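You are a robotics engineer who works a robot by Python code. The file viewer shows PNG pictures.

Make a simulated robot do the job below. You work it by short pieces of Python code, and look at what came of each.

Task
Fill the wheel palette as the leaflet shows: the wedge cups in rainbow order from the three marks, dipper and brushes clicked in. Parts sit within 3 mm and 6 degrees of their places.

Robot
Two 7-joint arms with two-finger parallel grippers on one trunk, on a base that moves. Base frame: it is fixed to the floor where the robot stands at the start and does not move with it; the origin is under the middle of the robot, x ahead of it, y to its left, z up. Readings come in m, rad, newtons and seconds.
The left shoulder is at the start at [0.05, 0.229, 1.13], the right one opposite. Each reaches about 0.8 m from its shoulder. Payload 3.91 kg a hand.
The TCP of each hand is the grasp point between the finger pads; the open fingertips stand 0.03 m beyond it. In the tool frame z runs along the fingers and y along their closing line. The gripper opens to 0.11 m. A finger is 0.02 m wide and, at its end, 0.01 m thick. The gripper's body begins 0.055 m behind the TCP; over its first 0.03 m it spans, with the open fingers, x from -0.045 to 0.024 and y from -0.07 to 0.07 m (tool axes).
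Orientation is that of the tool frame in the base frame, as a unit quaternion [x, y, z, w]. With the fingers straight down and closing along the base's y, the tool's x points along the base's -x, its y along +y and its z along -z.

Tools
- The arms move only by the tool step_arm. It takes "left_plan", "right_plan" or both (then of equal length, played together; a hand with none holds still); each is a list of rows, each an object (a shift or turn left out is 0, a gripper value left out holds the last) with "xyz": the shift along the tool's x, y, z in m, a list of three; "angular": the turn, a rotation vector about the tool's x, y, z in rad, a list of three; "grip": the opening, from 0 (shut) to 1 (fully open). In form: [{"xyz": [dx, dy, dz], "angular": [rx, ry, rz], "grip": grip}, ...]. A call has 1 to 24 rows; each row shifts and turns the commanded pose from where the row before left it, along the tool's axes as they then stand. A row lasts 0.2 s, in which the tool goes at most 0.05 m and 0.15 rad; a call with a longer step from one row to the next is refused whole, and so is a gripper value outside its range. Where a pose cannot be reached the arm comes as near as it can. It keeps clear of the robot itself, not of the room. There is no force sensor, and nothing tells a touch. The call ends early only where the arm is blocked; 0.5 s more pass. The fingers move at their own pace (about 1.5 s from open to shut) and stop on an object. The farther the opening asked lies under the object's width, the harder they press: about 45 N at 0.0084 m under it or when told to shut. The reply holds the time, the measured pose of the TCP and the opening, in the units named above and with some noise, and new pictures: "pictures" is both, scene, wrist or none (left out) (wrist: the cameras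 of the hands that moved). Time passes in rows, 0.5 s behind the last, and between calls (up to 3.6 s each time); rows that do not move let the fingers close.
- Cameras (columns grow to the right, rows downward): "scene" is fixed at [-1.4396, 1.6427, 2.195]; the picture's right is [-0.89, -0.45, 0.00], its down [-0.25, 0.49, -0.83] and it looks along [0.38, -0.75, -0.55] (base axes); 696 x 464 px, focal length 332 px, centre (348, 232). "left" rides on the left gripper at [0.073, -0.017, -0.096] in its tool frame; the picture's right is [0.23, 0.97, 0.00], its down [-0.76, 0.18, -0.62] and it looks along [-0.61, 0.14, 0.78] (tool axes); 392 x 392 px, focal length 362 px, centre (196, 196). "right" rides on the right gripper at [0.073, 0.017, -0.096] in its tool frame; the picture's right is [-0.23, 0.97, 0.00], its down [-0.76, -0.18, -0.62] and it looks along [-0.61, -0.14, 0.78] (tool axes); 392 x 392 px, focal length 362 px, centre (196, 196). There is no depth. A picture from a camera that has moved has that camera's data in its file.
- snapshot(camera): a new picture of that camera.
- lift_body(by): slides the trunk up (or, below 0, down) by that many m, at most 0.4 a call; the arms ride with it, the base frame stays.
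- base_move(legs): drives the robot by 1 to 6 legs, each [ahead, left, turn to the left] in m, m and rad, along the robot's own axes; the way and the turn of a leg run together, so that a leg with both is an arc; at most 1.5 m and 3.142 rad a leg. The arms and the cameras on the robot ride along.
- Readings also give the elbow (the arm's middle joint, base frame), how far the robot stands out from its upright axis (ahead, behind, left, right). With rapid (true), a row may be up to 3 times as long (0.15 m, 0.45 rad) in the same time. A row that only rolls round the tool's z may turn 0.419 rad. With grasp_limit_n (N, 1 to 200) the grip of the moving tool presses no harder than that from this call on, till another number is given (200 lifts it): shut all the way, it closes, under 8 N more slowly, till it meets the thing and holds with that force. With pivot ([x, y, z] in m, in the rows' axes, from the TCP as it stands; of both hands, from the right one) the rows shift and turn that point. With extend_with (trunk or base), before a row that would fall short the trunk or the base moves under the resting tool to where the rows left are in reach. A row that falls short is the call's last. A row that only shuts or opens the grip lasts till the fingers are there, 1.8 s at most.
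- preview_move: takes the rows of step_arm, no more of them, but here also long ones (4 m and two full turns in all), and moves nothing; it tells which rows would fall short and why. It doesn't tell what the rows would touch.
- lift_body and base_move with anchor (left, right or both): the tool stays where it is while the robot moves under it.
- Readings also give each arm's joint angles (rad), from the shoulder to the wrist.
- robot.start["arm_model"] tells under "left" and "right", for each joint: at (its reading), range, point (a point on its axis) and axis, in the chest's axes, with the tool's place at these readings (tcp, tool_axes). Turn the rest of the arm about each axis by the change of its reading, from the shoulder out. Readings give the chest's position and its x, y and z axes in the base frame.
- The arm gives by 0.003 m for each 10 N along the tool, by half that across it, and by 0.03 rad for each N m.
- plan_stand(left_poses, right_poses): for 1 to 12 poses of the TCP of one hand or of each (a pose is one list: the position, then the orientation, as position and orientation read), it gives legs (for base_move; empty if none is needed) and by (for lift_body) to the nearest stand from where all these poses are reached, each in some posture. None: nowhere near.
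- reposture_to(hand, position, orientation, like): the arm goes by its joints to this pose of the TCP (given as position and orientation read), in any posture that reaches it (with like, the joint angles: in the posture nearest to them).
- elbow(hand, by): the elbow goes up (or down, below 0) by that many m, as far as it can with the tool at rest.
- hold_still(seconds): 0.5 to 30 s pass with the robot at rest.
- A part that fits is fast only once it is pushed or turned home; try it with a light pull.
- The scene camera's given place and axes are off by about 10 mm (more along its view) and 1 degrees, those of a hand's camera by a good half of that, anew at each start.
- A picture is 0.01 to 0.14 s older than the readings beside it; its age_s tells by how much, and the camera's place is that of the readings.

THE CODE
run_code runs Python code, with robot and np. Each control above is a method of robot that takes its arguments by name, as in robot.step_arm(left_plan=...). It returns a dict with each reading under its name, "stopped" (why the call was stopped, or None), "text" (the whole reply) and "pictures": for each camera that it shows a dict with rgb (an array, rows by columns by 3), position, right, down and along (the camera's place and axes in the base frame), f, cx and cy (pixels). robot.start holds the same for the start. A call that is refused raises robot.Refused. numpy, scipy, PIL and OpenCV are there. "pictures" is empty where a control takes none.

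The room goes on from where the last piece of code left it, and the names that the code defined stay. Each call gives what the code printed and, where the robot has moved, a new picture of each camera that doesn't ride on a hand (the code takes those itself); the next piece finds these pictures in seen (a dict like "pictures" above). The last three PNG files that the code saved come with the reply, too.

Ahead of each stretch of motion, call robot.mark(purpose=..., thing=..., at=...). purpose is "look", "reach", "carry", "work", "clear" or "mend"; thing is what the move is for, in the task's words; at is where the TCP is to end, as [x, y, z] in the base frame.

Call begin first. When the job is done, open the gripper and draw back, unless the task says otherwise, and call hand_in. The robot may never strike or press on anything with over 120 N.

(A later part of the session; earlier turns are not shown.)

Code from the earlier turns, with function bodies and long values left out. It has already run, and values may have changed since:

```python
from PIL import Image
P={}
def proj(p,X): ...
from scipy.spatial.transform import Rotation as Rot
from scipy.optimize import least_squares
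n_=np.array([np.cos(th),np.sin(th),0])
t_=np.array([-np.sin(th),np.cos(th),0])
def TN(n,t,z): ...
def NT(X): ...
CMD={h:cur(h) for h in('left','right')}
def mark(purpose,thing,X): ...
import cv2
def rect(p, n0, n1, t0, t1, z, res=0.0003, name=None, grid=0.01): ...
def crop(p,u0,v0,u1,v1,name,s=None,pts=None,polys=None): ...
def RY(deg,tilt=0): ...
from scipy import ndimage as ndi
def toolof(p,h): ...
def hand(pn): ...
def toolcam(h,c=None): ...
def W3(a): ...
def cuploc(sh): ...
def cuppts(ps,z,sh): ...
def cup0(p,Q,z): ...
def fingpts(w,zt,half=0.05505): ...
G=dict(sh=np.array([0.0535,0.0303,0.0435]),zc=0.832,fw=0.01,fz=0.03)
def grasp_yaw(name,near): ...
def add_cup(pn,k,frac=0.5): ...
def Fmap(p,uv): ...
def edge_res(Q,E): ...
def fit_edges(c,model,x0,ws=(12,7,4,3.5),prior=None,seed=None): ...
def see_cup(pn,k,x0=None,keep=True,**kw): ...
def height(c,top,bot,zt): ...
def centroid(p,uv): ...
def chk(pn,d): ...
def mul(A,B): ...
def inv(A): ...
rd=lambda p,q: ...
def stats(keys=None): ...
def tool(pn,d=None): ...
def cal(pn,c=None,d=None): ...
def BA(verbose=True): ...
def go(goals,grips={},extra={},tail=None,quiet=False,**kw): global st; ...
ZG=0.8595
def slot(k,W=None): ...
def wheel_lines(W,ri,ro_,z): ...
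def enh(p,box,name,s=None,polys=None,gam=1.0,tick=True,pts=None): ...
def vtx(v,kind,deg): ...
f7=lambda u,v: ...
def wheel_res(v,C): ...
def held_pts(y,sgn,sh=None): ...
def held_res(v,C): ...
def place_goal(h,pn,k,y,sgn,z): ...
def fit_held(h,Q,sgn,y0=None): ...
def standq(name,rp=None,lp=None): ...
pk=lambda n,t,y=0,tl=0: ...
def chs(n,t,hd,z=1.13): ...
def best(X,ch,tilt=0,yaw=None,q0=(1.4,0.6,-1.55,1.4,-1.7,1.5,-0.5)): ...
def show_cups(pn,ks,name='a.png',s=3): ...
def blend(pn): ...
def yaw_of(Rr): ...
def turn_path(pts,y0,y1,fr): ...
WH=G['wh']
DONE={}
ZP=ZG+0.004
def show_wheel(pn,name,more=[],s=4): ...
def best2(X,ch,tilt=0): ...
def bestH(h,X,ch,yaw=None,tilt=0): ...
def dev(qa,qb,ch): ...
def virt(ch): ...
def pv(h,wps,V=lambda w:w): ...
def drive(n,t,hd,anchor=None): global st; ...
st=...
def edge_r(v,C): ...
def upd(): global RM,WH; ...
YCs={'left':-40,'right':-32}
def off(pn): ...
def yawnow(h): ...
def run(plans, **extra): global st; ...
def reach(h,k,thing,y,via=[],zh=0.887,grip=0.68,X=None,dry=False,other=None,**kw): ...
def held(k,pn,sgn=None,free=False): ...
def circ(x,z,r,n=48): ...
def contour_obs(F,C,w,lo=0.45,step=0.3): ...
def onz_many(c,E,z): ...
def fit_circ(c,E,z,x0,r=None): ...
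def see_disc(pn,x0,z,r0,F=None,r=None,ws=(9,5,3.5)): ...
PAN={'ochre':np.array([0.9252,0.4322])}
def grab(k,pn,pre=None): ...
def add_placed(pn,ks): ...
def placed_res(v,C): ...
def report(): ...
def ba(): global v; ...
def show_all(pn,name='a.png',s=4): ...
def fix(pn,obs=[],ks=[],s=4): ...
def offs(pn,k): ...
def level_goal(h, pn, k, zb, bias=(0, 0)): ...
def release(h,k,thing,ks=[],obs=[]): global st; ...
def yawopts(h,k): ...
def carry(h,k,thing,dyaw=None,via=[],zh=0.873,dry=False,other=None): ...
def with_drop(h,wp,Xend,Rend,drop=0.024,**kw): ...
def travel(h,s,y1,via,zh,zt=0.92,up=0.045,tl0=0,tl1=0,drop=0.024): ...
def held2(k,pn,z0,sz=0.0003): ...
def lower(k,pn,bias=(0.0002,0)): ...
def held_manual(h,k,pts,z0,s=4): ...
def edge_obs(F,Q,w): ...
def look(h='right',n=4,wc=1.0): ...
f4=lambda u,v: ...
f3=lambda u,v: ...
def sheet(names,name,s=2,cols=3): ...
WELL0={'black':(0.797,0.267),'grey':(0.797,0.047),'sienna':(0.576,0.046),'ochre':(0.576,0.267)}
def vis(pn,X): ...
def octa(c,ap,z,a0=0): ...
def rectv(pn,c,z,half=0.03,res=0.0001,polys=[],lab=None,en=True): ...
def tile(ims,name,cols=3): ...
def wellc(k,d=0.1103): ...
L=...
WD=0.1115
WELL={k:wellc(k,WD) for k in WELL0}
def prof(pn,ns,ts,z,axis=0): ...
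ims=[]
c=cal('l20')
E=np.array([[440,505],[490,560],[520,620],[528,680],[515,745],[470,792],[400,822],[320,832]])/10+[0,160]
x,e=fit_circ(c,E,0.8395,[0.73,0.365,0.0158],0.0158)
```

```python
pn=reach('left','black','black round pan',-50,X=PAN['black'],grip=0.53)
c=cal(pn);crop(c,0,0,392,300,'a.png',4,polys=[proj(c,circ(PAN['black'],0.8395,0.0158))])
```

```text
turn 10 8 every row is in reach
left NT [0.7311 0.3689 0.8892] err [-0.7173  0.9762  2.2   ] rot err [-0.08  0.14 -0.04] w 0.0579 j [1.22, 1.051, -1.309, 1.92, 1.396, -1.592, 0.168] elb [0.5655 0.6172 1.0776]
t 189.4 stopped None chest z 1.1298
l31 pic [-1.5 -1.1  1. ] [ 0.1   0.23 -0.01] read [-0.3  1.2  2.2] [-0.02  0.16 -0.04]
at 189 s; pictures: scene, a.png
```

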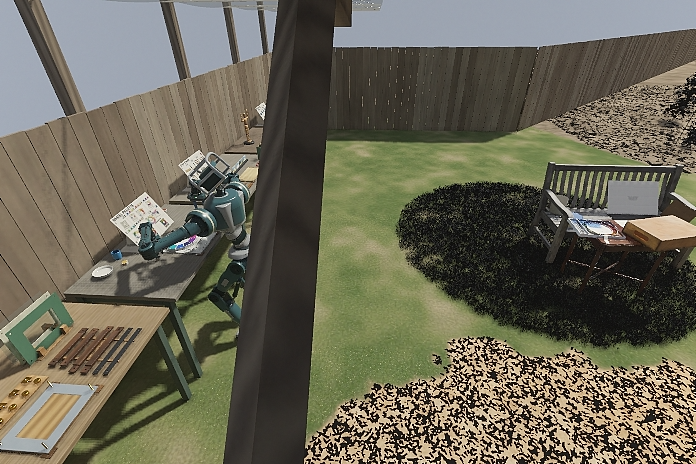

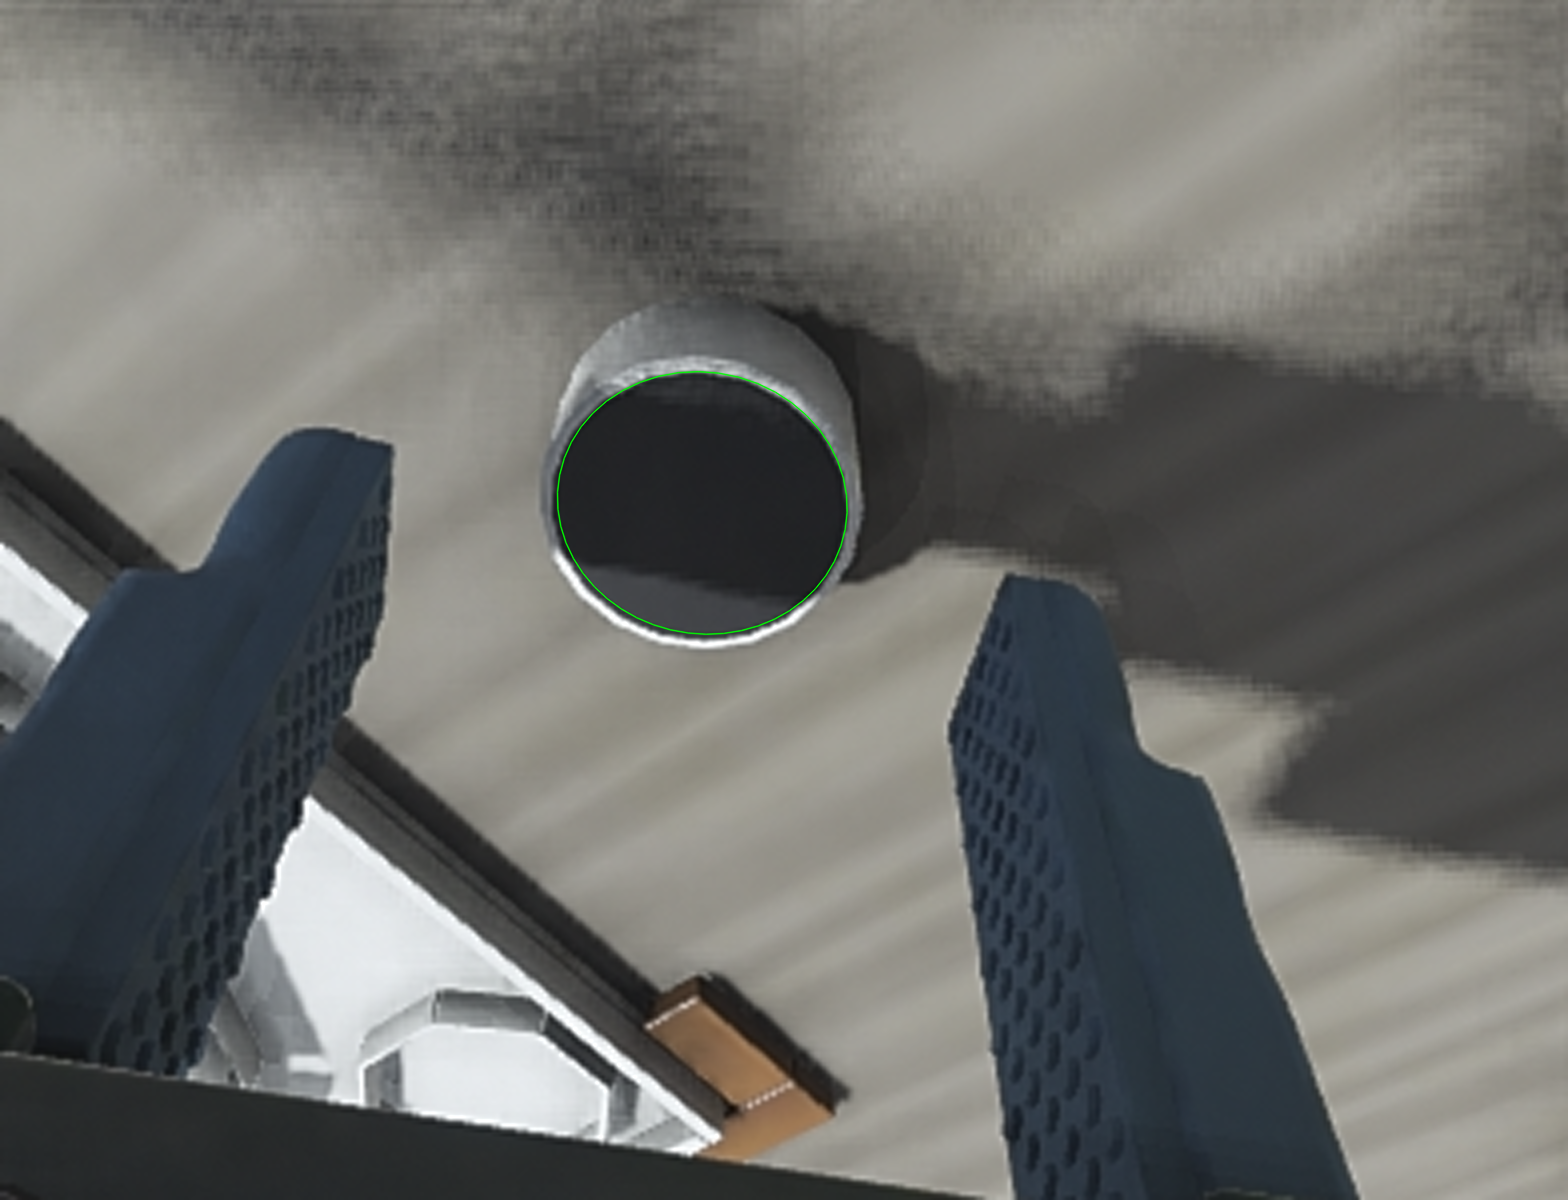

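```python
RP=0.0158;HP={}
def ring_obs(rgb,C,w,minc=14):
    out=[];ss=np.arange(-w,w+2.01,0.25);m_=C.mean(0);rgb=rgb.astype(float)
    for i in range(len(C)):
        d=C[(i+1)%len(C)]-C[i-1];nn=np.array([d[1],-d[0]])/np.linalg.norm(d)
        if nn@(C[i]-m_)<0:nn=-nn
        q=C[i]+ss[:,None]*nn
        if q.min()<1 or q.max()>391:continue
        f=np.stack([ndi.map_coordinates(rgb[...,j],[q[:,1]-.5,q[:,0]-.5],order=1) for j in range(3)],1)
        g=np.linalg.norm(f-f[:4].mean(0),axis=1);k0=np.where(g>max(minc,0.35*g.max()))[0]
        if not len(k0) or k0[0]<5:continue
        pk=g[k0[0]:k0[0]+8].max();k=np.where(g>=pk/2)[0][0]-1
        if k<3:continue
        out.append(C[i]+(ss[k]+0.25*(pk/2-g[k])/(g[k+1]-g[k]))*nn)
    return np.array(out)
def see_pan(pn,k,z=0.8395,ws=(7,4,3)):
    c=cal(pn);x=np.array([*PAN[k],RP])
    for w in ws:
        E=ring_obs(c['rgb'],proj(c,circ(x,z,RP,72)),w);x,e=fit_circ(c,E,z,x,RP)
    x2,e2=fit_circ(c,E,z,x);print(k,x[:2],'moved',((x[:2]-PAN[k])*1000).round(1),'n',len(E),'res mm',round(e,3),'free r',x2[2].round(5));PAN[k]=x[:2];return E
def hcirc(y,r=RP,dz=0,n=72):
    a=np.linspace(0,2*np.pi,n,endpoint=False);Rh=Rot.from_rotvec([y[3],y[4],0])
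    return y[:3]+Rh.apply(np.stack([r*np.cos(a),r*np.sin(a),np.full(n,dz)],1))
def held_pan(k,pn,y0=None,free=False,ws=(7,4,3),sig=0.004):
    h=hand(pn);c=toolcam(h);y=np.array(HP[k]['y'] if y0 is None else y0,float);yp=y.copy()
    for w in ws:
        E=ring_obs(P[pn]['rgb'],proj(c,hcirc(y)),w)
        D=c['along']+np.outer(E[:,0]-196,c['right'])/362+np.outer(E[:,1]-196,c['down'])/362
        def f(y):
            nz=Rot.from_rotvec([y[3],y[4],0]).apply([0,0,1]);W=c['position']+D*(((y[:3]-c['position'])@nz)/(D@nz))[:,None]
            return (np.linalg.norm(W-y[:3],axis=1)-RP)/0.0002
        pr=(lambda y:np.r_[(y[2]-yp[2])/0.002,(y[3:]-yp[3:])/0.02]) if free else (lambda y:np.r_[y[1]/0.0001,(y[2]-yp[2])/0.002,y[3]/0.001,(y[4]-yp[4])/sig])
        y=least_squares(lambda y:np.r_[f(y),pr(y)],y,x_scale=0.001,loss='soft_l1').x
    print('held',k,(y[:3]*1000).round(2),np.degrees(y[3:]).round(2),'n',len(E),'res mm',(np.median(np.abs(f(y)))*0.2).round(3))
    HP[k]=dict(HP.get(k,{}),y=y,Q=proj(c,hcirc(y)));return E
def grab_pan(k,pn,tilt=0,X=None):
    h=hand(pn);dX,dR=off(pn);Rg=RY(yawnow(h),tilt);top=TN(*PAN[k],0.8395);X=TN(*PAN[k],ZG) if X is None else X
    go({h:[(X+dX,dR*Rg)]},vmax=0.015,tail={h:[{'grip':0.0}]},extra=dict(grasp_limit_n=20))
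    pn=look(h,wc=2);assert 0.030<st[h+'_grip_width']<0.038
    held_pan(k,pn,[*Rg.inv().apply(top-X),0,(Rg.inv()*RY(yawnow(h))).as_rotvec()[1]]);HP[k]['g']=dict(HP[k]);return pn
def show_pan(pn,k,name='a.png',s=4):
    c=cal(pn);Xp,Rt=tool(pn);y=HP[k]['y']
    pol=[proj(c,octa(WELL[k],0.0198,0.8292,np.degrees(WH[2]))),HP[k]['Q'],proj(c,hcirc(y,0.0173,0.018)@Rt.T+Xp)]
    pol+=[proj(c,cuppts(G[q],G['zp'],G['sh'])) for q in G if q[:2]=='q_' and((cuppts(G[q],G['zp'],G['sh'])-c['position'])@c['along']).min()>0.03]
    crop(c,0,0,392,300,name,s,polys=pol)
def carry_pan(h,k,y1,via=[],zh=0.873,other=None,tl0=0,**kw):
    o=NT(RY(y1).apply([HP[k]['y'][0],HP[k]['y'][1],0]))[:2]
    pl,end,ok=travel(h,WELL[k]-o,y1,via,zh+HP[k]['y'][2]-0.0198,drop=0.03,tl0=tl0,**kw)
    if not ok:return None
    mark('carry',k+' round pan',TN(*WELL[k],ZP));run({h:(pl,end),**(other or {})});YCs[h]=y1
    pn=look(h,n=6);held_pan(k,pn);print('in-hand shift px',np.abs(HP[k]['g']['Q']-HP[k]['Q']).max().round(1));show_pan(pn,k);return pn
see_pan(pn,'black')
pn=grab_pan('black',pn)
pn=carry_pan('left','black',-60)
```

```text
black [0.7315 0.3673] moved [ 0.1 -0.4] n 72 res mm 0.355 free r 0.01615
left NT [0.7328 0.3664 0.8595] err [ 1.5595 -0.3256  0.    ] rot err [ 0.23 -0.29 -0.2 ] w 0.0346 j [1.166, 1.042, -1.332, 1.906, 1.339, -1.529, 0.166] elb [0.5631 0.6163 1.0693]
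t 192.1 stopped None chest z 1.1298
l32 pic [ 0.5 -0.7  0.3] [ 0.17 -0.24 -0.12] read [ 1.3 -0.9  0. ] [ 0.1  -0.36 -0.2 ]
held black [ 1.43 -0.07 17.46] [ 0.   -0.01] n 72 res mm 0.065
turn -10 8 every row is in reach
left NT [0.8012 0.2668 0.8697] err [ 1.9171  0.7022 -0.957 ] rot err [ 0.04 -0.25 -0.09] w 0.0346 j [1.262, 0.654, -1.342, 1.525, 1.323, -1.592, -0.012] elb [0.6318 0.517  1.0576]
t 194.0 stopped None chest z 1.131
l33 pic [ 0.5 -0.6  0.1] [-0.17 -0.28 -0.03] read [ 2.  -0.1 -1. ] [-0.07 -0.25 -0.09]
held black [ 1.44 -0.08 17.43] [ 0.   -0.01] n 72 res mm 0.088
in-hand shift px 0.0
at 194 s; pictures: scene, a.png
```

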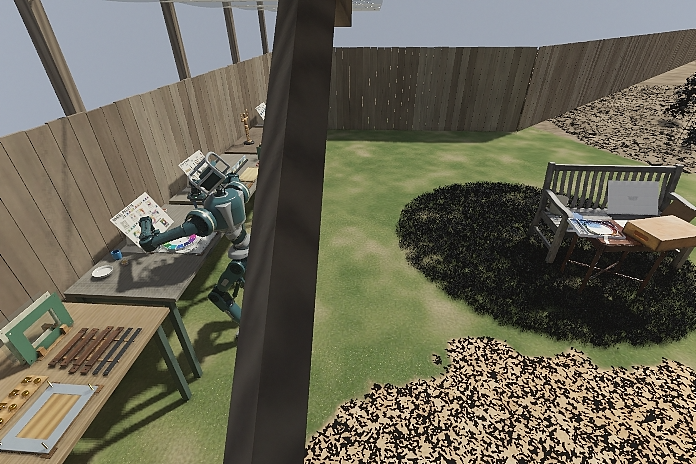

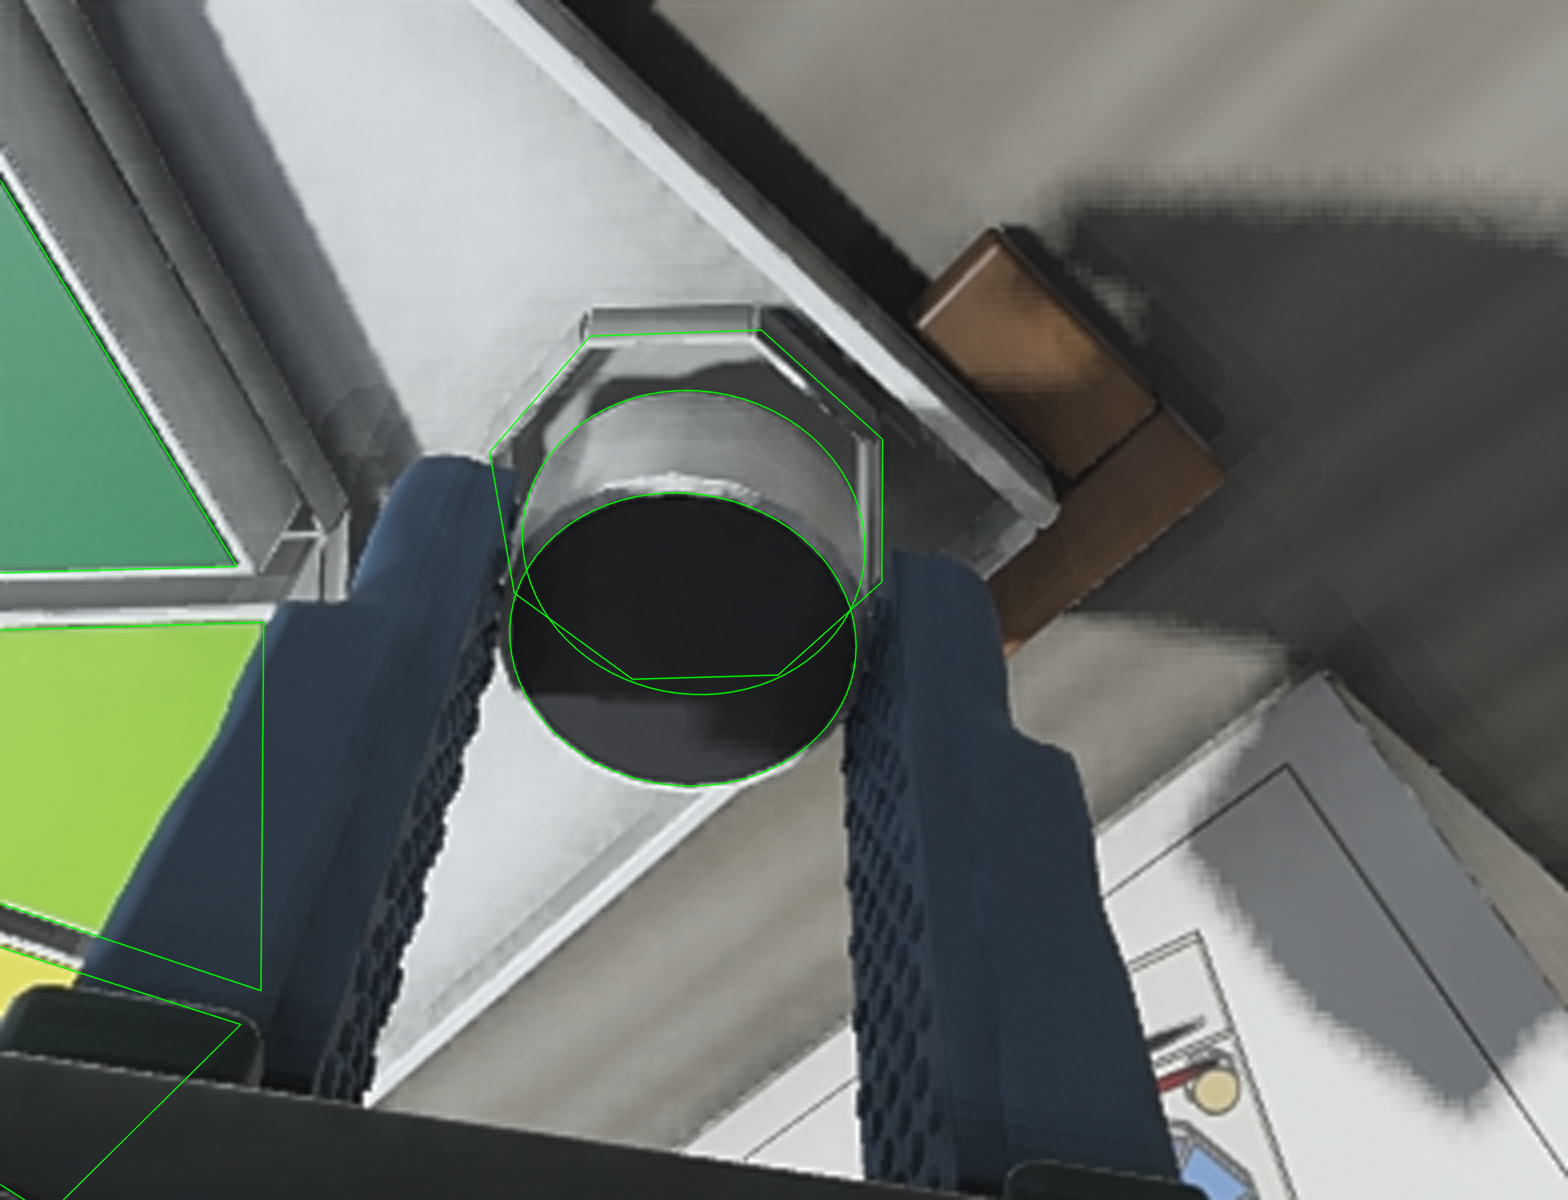

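```python
RP=0.016
def hcirc(y,r=None,dz=0,n=72):
    r=RP if r is None else r
    a=np.linspace(0,2*np.pi,n,endpoint=False);Rh=Rot.from_rotvec([y[3],y[4],0])
    return y[:3]+Rh.apply(np.stack([r*np.cos(a),r*np.sin(a),np.full(n,dz)],1))
held_pan('black',pn,[0.0005,0,0.0195,0,0]);HP['black']['g']=dict(HP['black'])
fix(pn,ks=[('green',(60,450)),('lime',(100,720))])
def offs_pan(pn,k):
    Xp,Rt=tool(pn);B=NT(hcirc(HP[k]['y'],0.0175,0.018)@Rt.T+Xp);d=B.mean(0)[:2]-WELL[k];print('bottom off well mm',(d*1000).round(2),'z',B[:,2].min().round(4),B[:,2].max().round(4));return d
offs_pan(pn,'black')
c=cal(pn);Xp,Rt=tool(pn)
crop(c,100,60,250,210,'a.png',9,polys=[proj(c,octa(WELL['black'],a,0.8292,np.degrees(WH[2]))) for a in (0.019,0.0205)]+[proj(c,hcirc(HP['black']['y'],0.0175,0.018)@Rt.T+Xp)])
crop(c,100,60,250,210,'b.png',9)
```

```text
held black [ 0.54 -0.   18.83] [0.   0.01] n 72 res mm 0.088
pose fix [-0.04  0.43  0.78] [-0.02 -0.01 -0.  ] res px [] edges [('green', 12), ('lime', 12)] 0.13
bottom off well mm [ 1.45 -0.6 ] z 0.8342 0.8344
at 194 s; pictures: a.png, b.png
```

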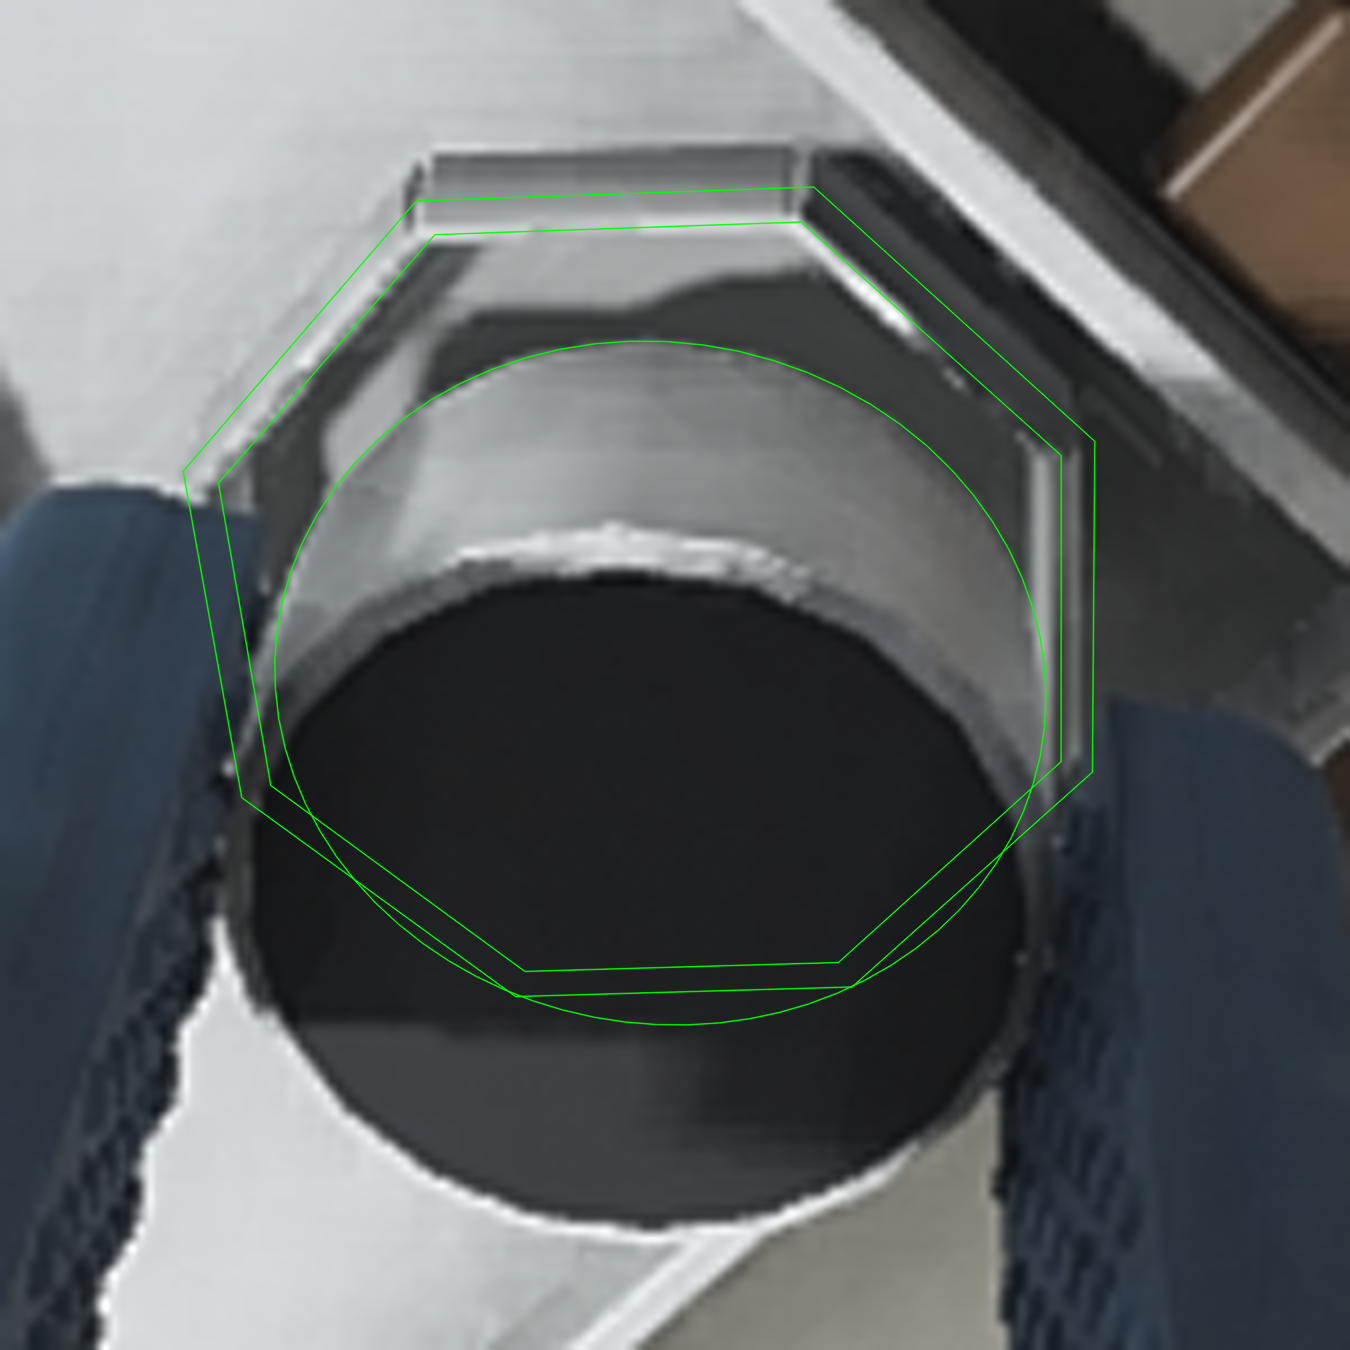

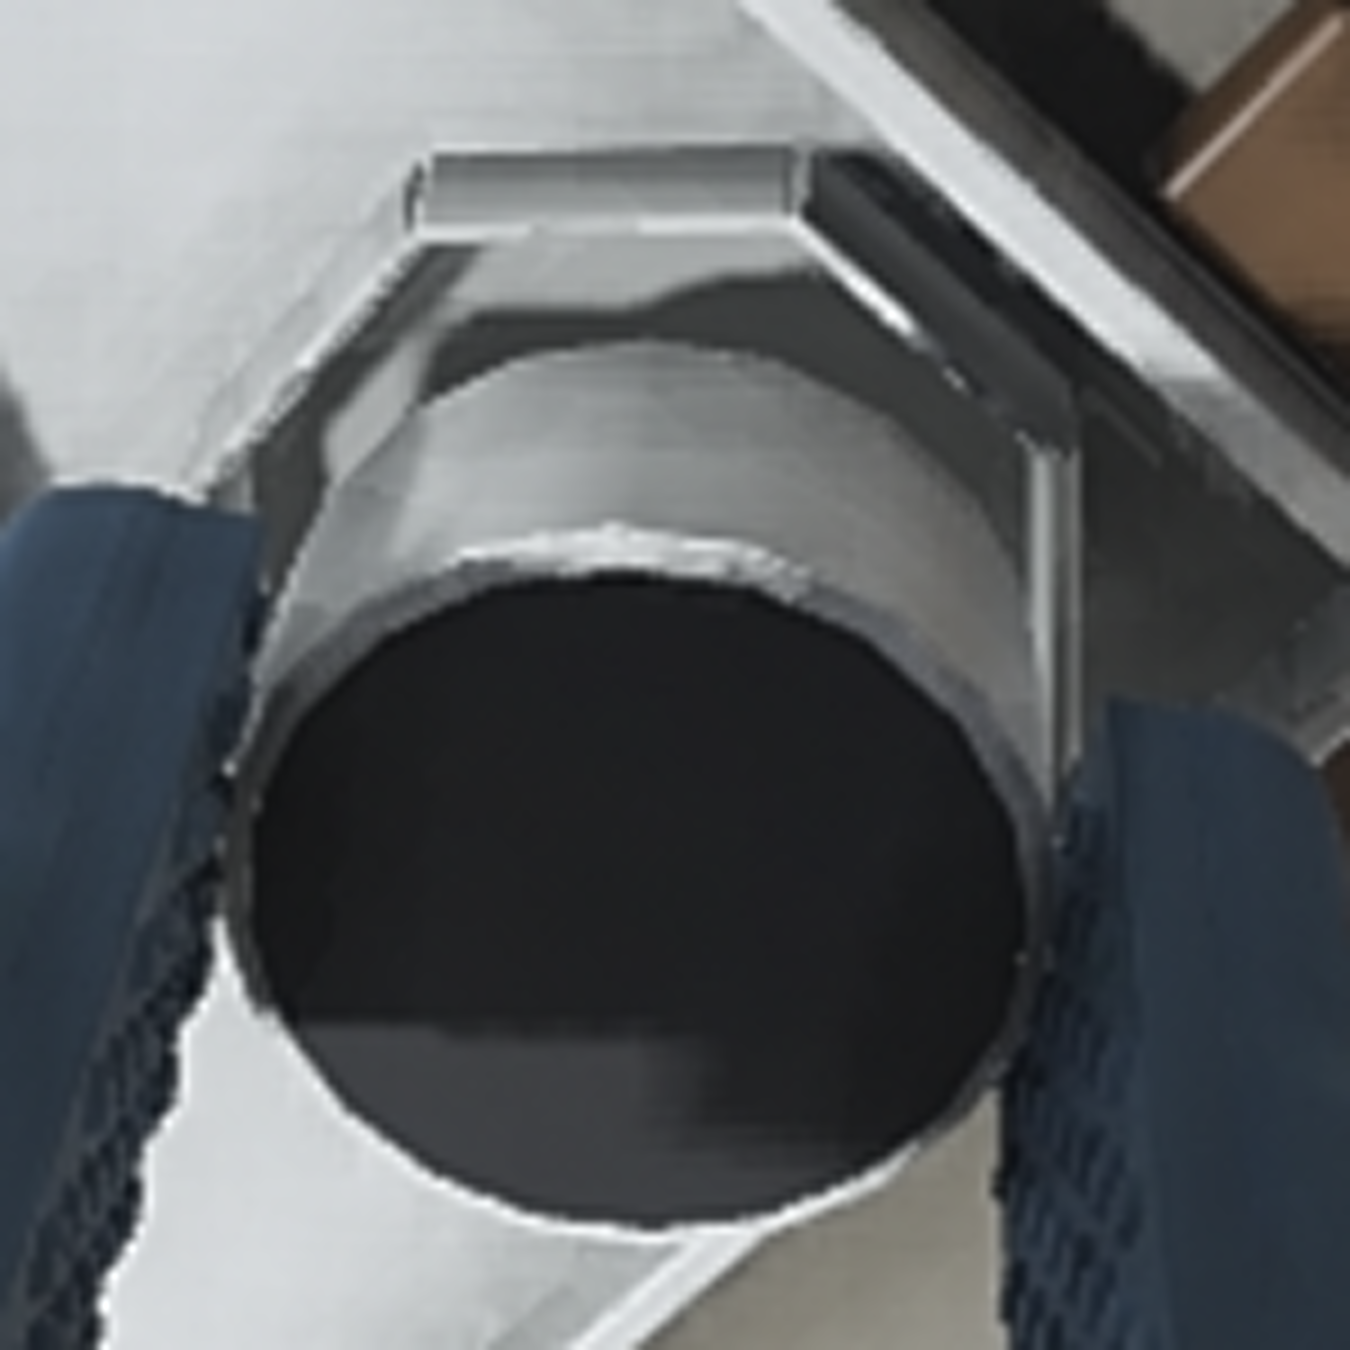

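```python
def fit_well(pn,k,pts,org=(0,0),s=1,z=0.8292,ap=None):
    c=cal(pn);W=onz_many(c,np.array(pts)/s+org,z)[:,:2];an=WH[2]+np.radians(45*np.arange(8));N=np.stack([np.cos(an),np.sin(an)],1)
    f=lambda x:((W-x[:2])@N.T).max(1)-(ap or x[2])
    o=least_squares(lambda x:np.r_[f(x)/0.0002,(x[2]-0.0187)/0.002],[*WELL[k],0.0187],x_scale=0.001)
    print('well',k,'shift mm',((o.x[:2]-WELL[k])*1000).round(2),'ap',(o.x[2]*1000).round(2),'res',(f(o.x)*1000).round(2));return o.x
pts=[(450,240),(600,235),(770,231),(820,258),(900,335),(1010,437),(1031,480),(1031,600),(400,268),(330,355),(260,440)]
x=fit_well(pn,'black',pts,(100,60),9)
tile([rectv(p_,WELL['black'],0.8292,half=0.025,res=0.00007,polys=[octa(x,x[2],0.8292)]) for p_ in ['l33','l30','l31','r56']],'a.png',2)
```

```text
well black shift mm [-0.77 -0.05] ap 18.23 res [ 0.   -0.01 -0.09  0.2   0.02 -0.11 -0.01 -0.04  0.18 -0.   -0.14]
at 194 s; pictures: a.png
```

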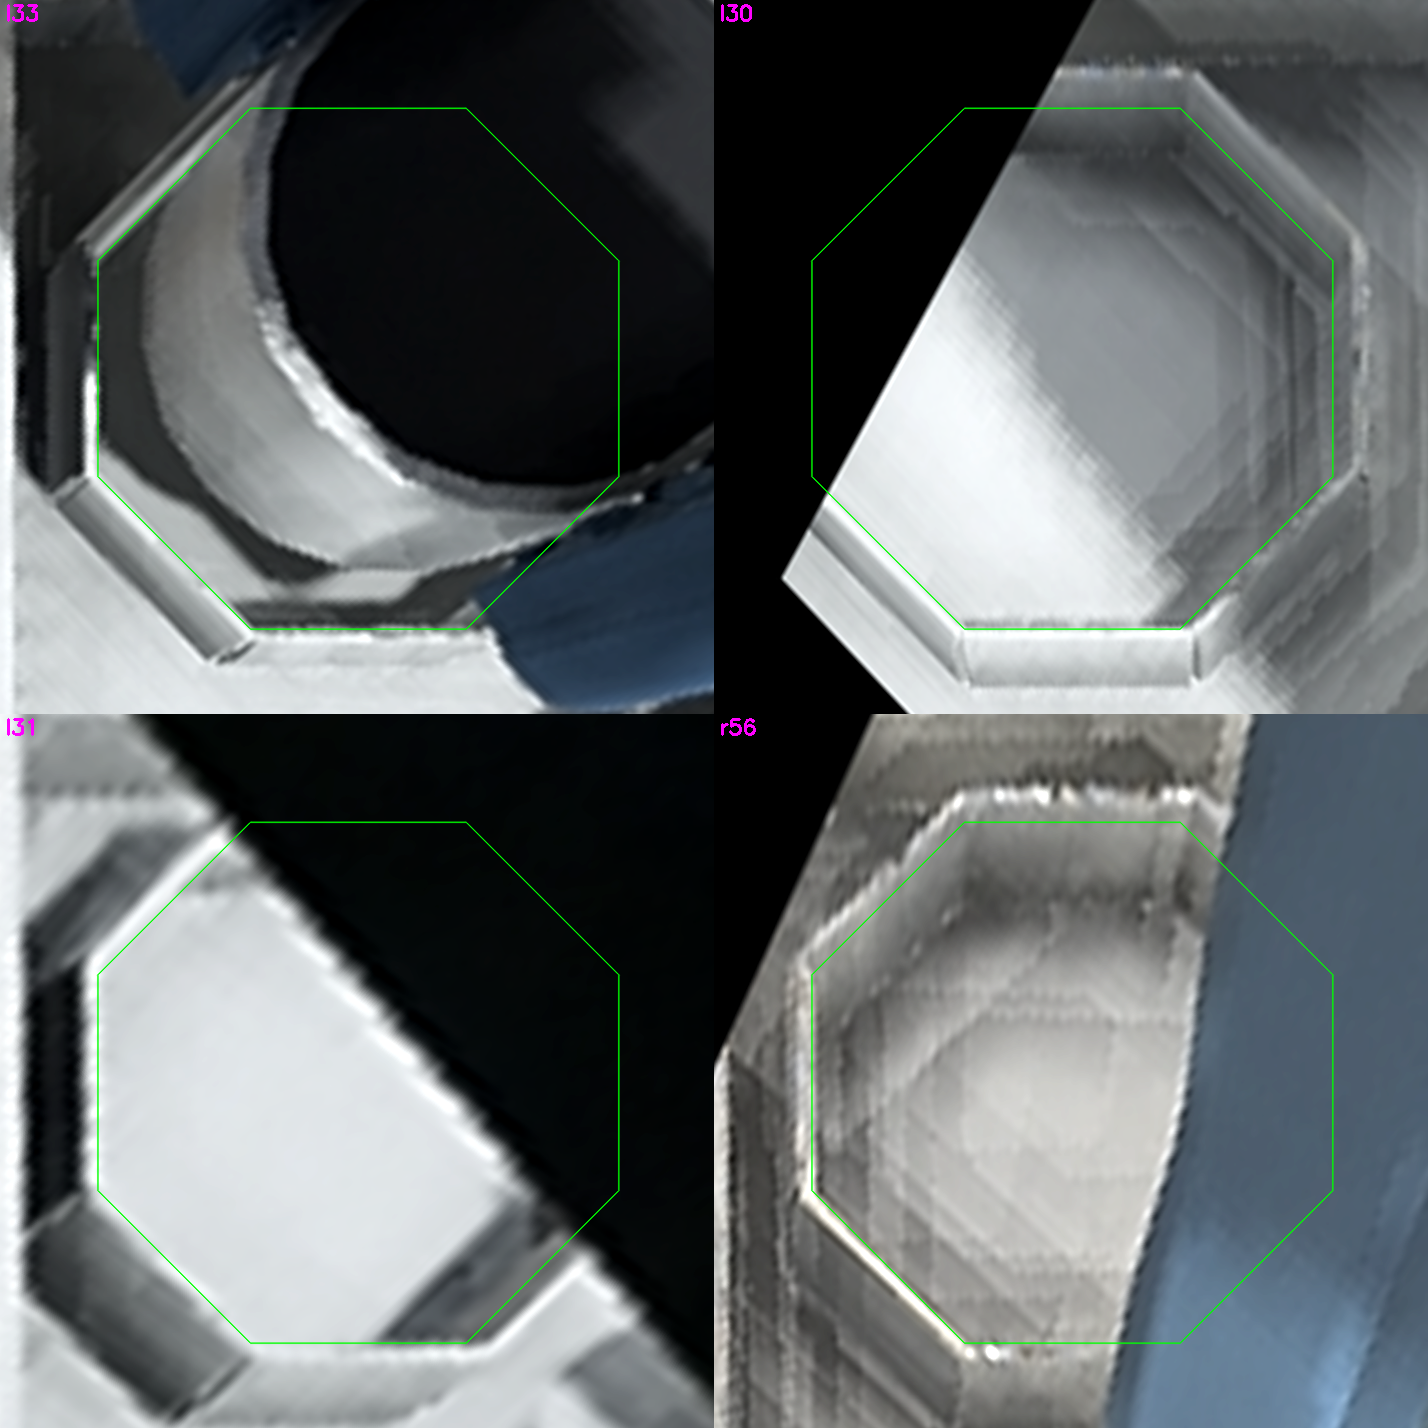

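```python
x=fit_well(pn,'black',pts,(100,60),9,ap=0.0188)
def lower_pan(k,pn,goal,zb=0.8247):
    h=hand(pn);Xp,Rt=tool(pn);y=HP[k]['y'];Q0=HP[k]['Q'].copy();B=(hcirc(y,0.0175,0.018)@Rt.T+Xp).mean(0)
    d=TN(*goal[:2],zb)-B;print('move',(NT(d)*1000).round(1));Xg=CMD[h][0]+d;Rg=CMD[h][1]
    go({h:[(Xg-[0,0,d[2]*0.8],Rg),(Xg,Rg)]},vmax=0.005,blend=0)
    p2=look(h,wc=3);held_pan(k,p2);sl=np.abs(HP[k]['Q']-Q0).max();print('slip px',sl.round(1));return p2,sl<2
def release_pan(h,k,ks=[],grip=0.42):
    global st
    mark('clear',k+' round pan',CMD[h][0]+[0,0,0.05]);st=robot.step_arm(**{h+'_plan':[{'grip':grip}]})
    p2=look(h,wc=3)
    if ks:fix(p2,[],ks)
    Q0=HP[k]['Q'].copy();held_pan(k,p2,free=True);print('shift px',np.abs(HP[k]['Q']-Q0).max().round(1))
    Xp,Rt=tool(p2);W=NT(hcirc(HP[k]['y'])@Rt.T+Xp);print('rest: off well',((W.mean(0)[:2]-WELL[k])*1000).round(1),'top z',W[:,2].min().round(4),W[:,2].max().round(4));DONE[k]=p2;HP[k]['rest']=W.mean(0)
    show_pan(p2,k,'rel.png');return p2
pn,ok=lower_pan('black',pn,x)
KS=[('green',(40,500)),('lime',(100,800))];fix(pn,ks=KS);offs_pan(pn,'black');show_pan(pn,'black')
```

```text
well black shift mm [-0.45 -0.7 ] ap 18.7 res [ 0.12  0.11  0.03  0.28  0.09 -0.04 -0.35 -0.38 -0.07 -0.25 -0.38]
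move [-1.9 -0.1 -9.6]
left NT [0.7985 0.2697 0.8669] err [-0.8378  3.0002  6.1456] rot err [-0.04 -0.42  0.06] w 0.0347 j [1.25, 0.661, -1.344, 1.538, 1.312, -1.581, -0.005] elb [0.631 0.517 1.056]
t 195.0 stopped None chest z 1.1327
l34 pic [-0.7  0.7  4.5] [-0.13 -0.49  0.09] read [0.4 3.1 6.1] [-0.2  -0.38  0.06]
held black [ 2.47 -0.04 16.78] [ 0.   -7.34] n 72 res mm 0.14
slip px 4.7
pose fix [-0.48  0.91  3.22] [-0.05 -0.02 -0.02] res px [] edges [('green', 12), ('lime', 12)] 0.18
bottom off well mm [-0.77  0.19] z 0.8291 0.8338
at 195 s; pictures: scene, a.png
```

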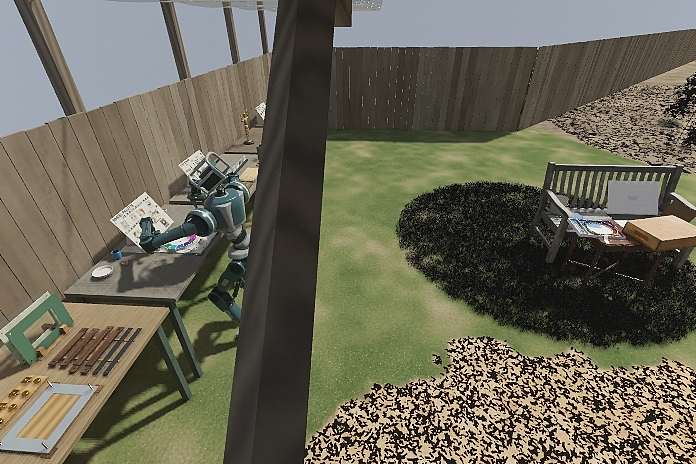

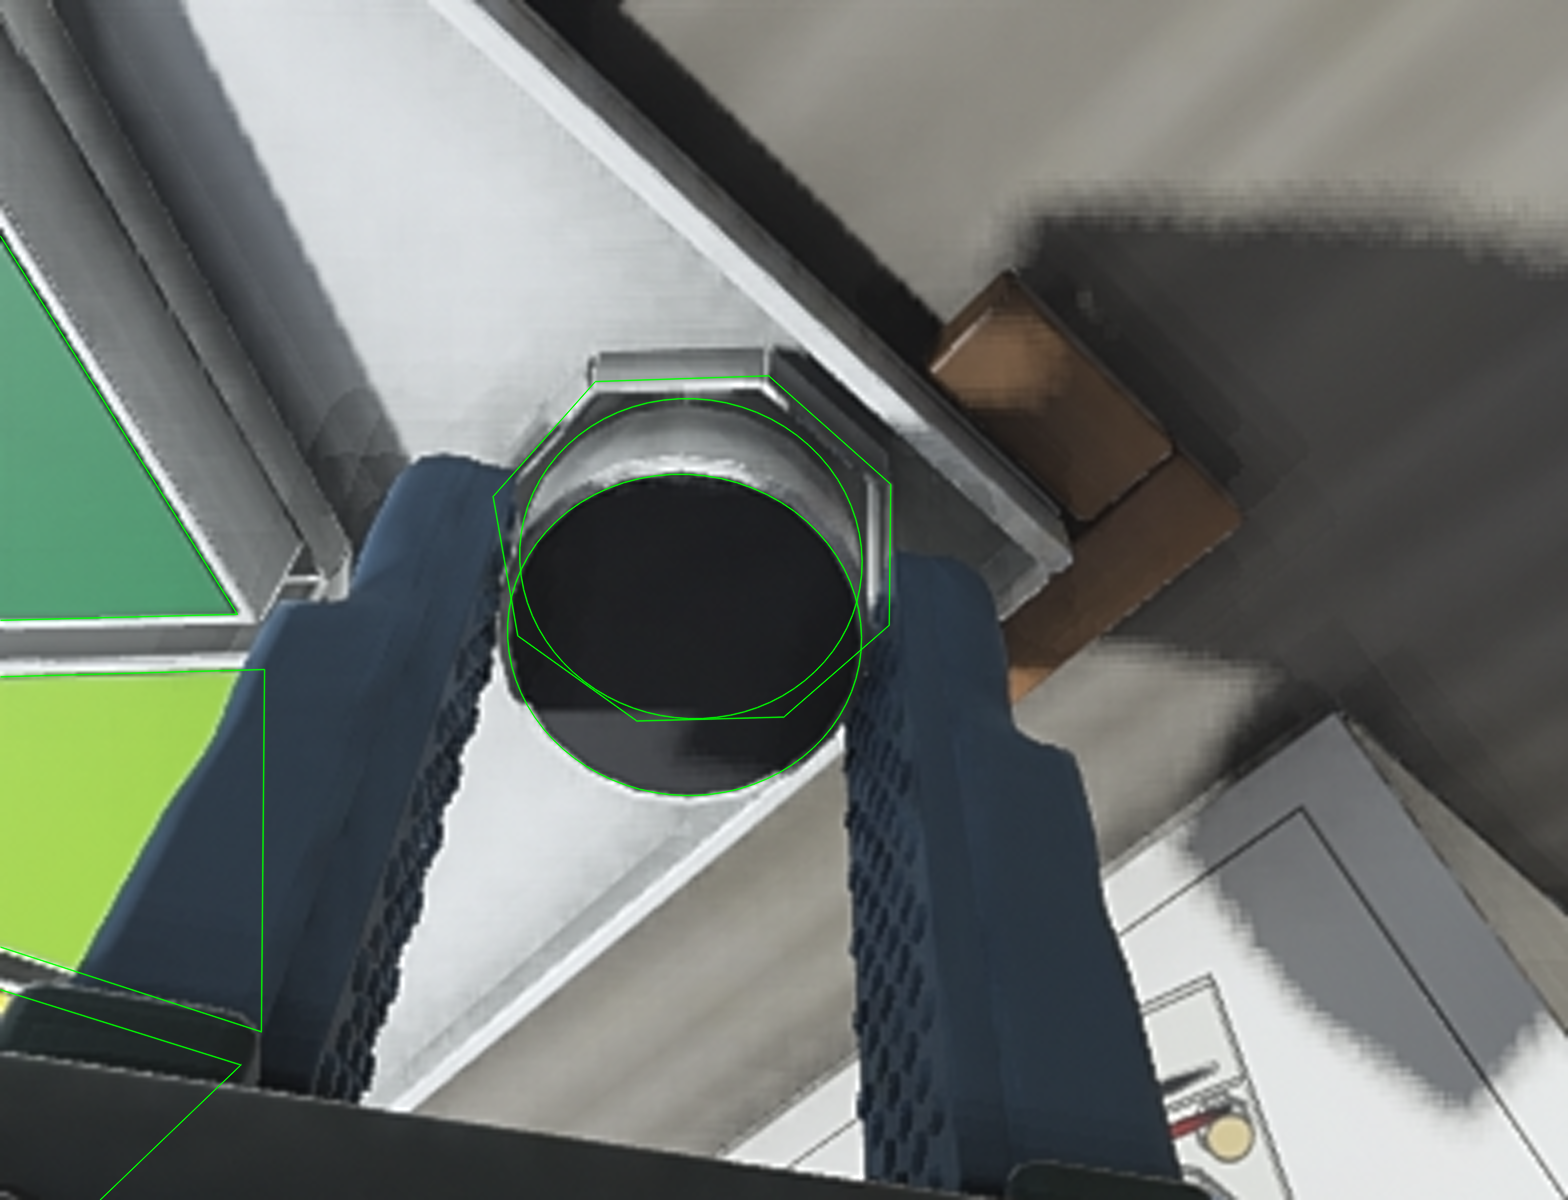

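```python
c=cal(pn);Xp,Rt=tool(pn);print(NT(Xp),NT(tool('l33')[0]))
crop(c,100,60,250,210,'b.png',9)
held_pan('black',pn,sig=0.2)
crop(c,100,60,250,210,'a.png',9,polys=[proj(c,octa(WELL['black'],a,0.8292,np.degrees(WH[2]))) for a in (0.019,)]+[HP['black']['Q'],proj(c,hcirc(HP['black']['y'],0.0175,0.018)@Rt.T+Xp)])
offs_pan(pn,'black')
```

```text
[0.7976 0.2683 0.8661] [0.8    0.2671 0.8711]
held black [ 1.88 -0.   17.84] [-0.   -9.32] n 72 res mm 0.093
bottom off well mm [-0.13 -0.84] z 0.8276 0.8334
at 195 s; pictures: b.png, a.png
```

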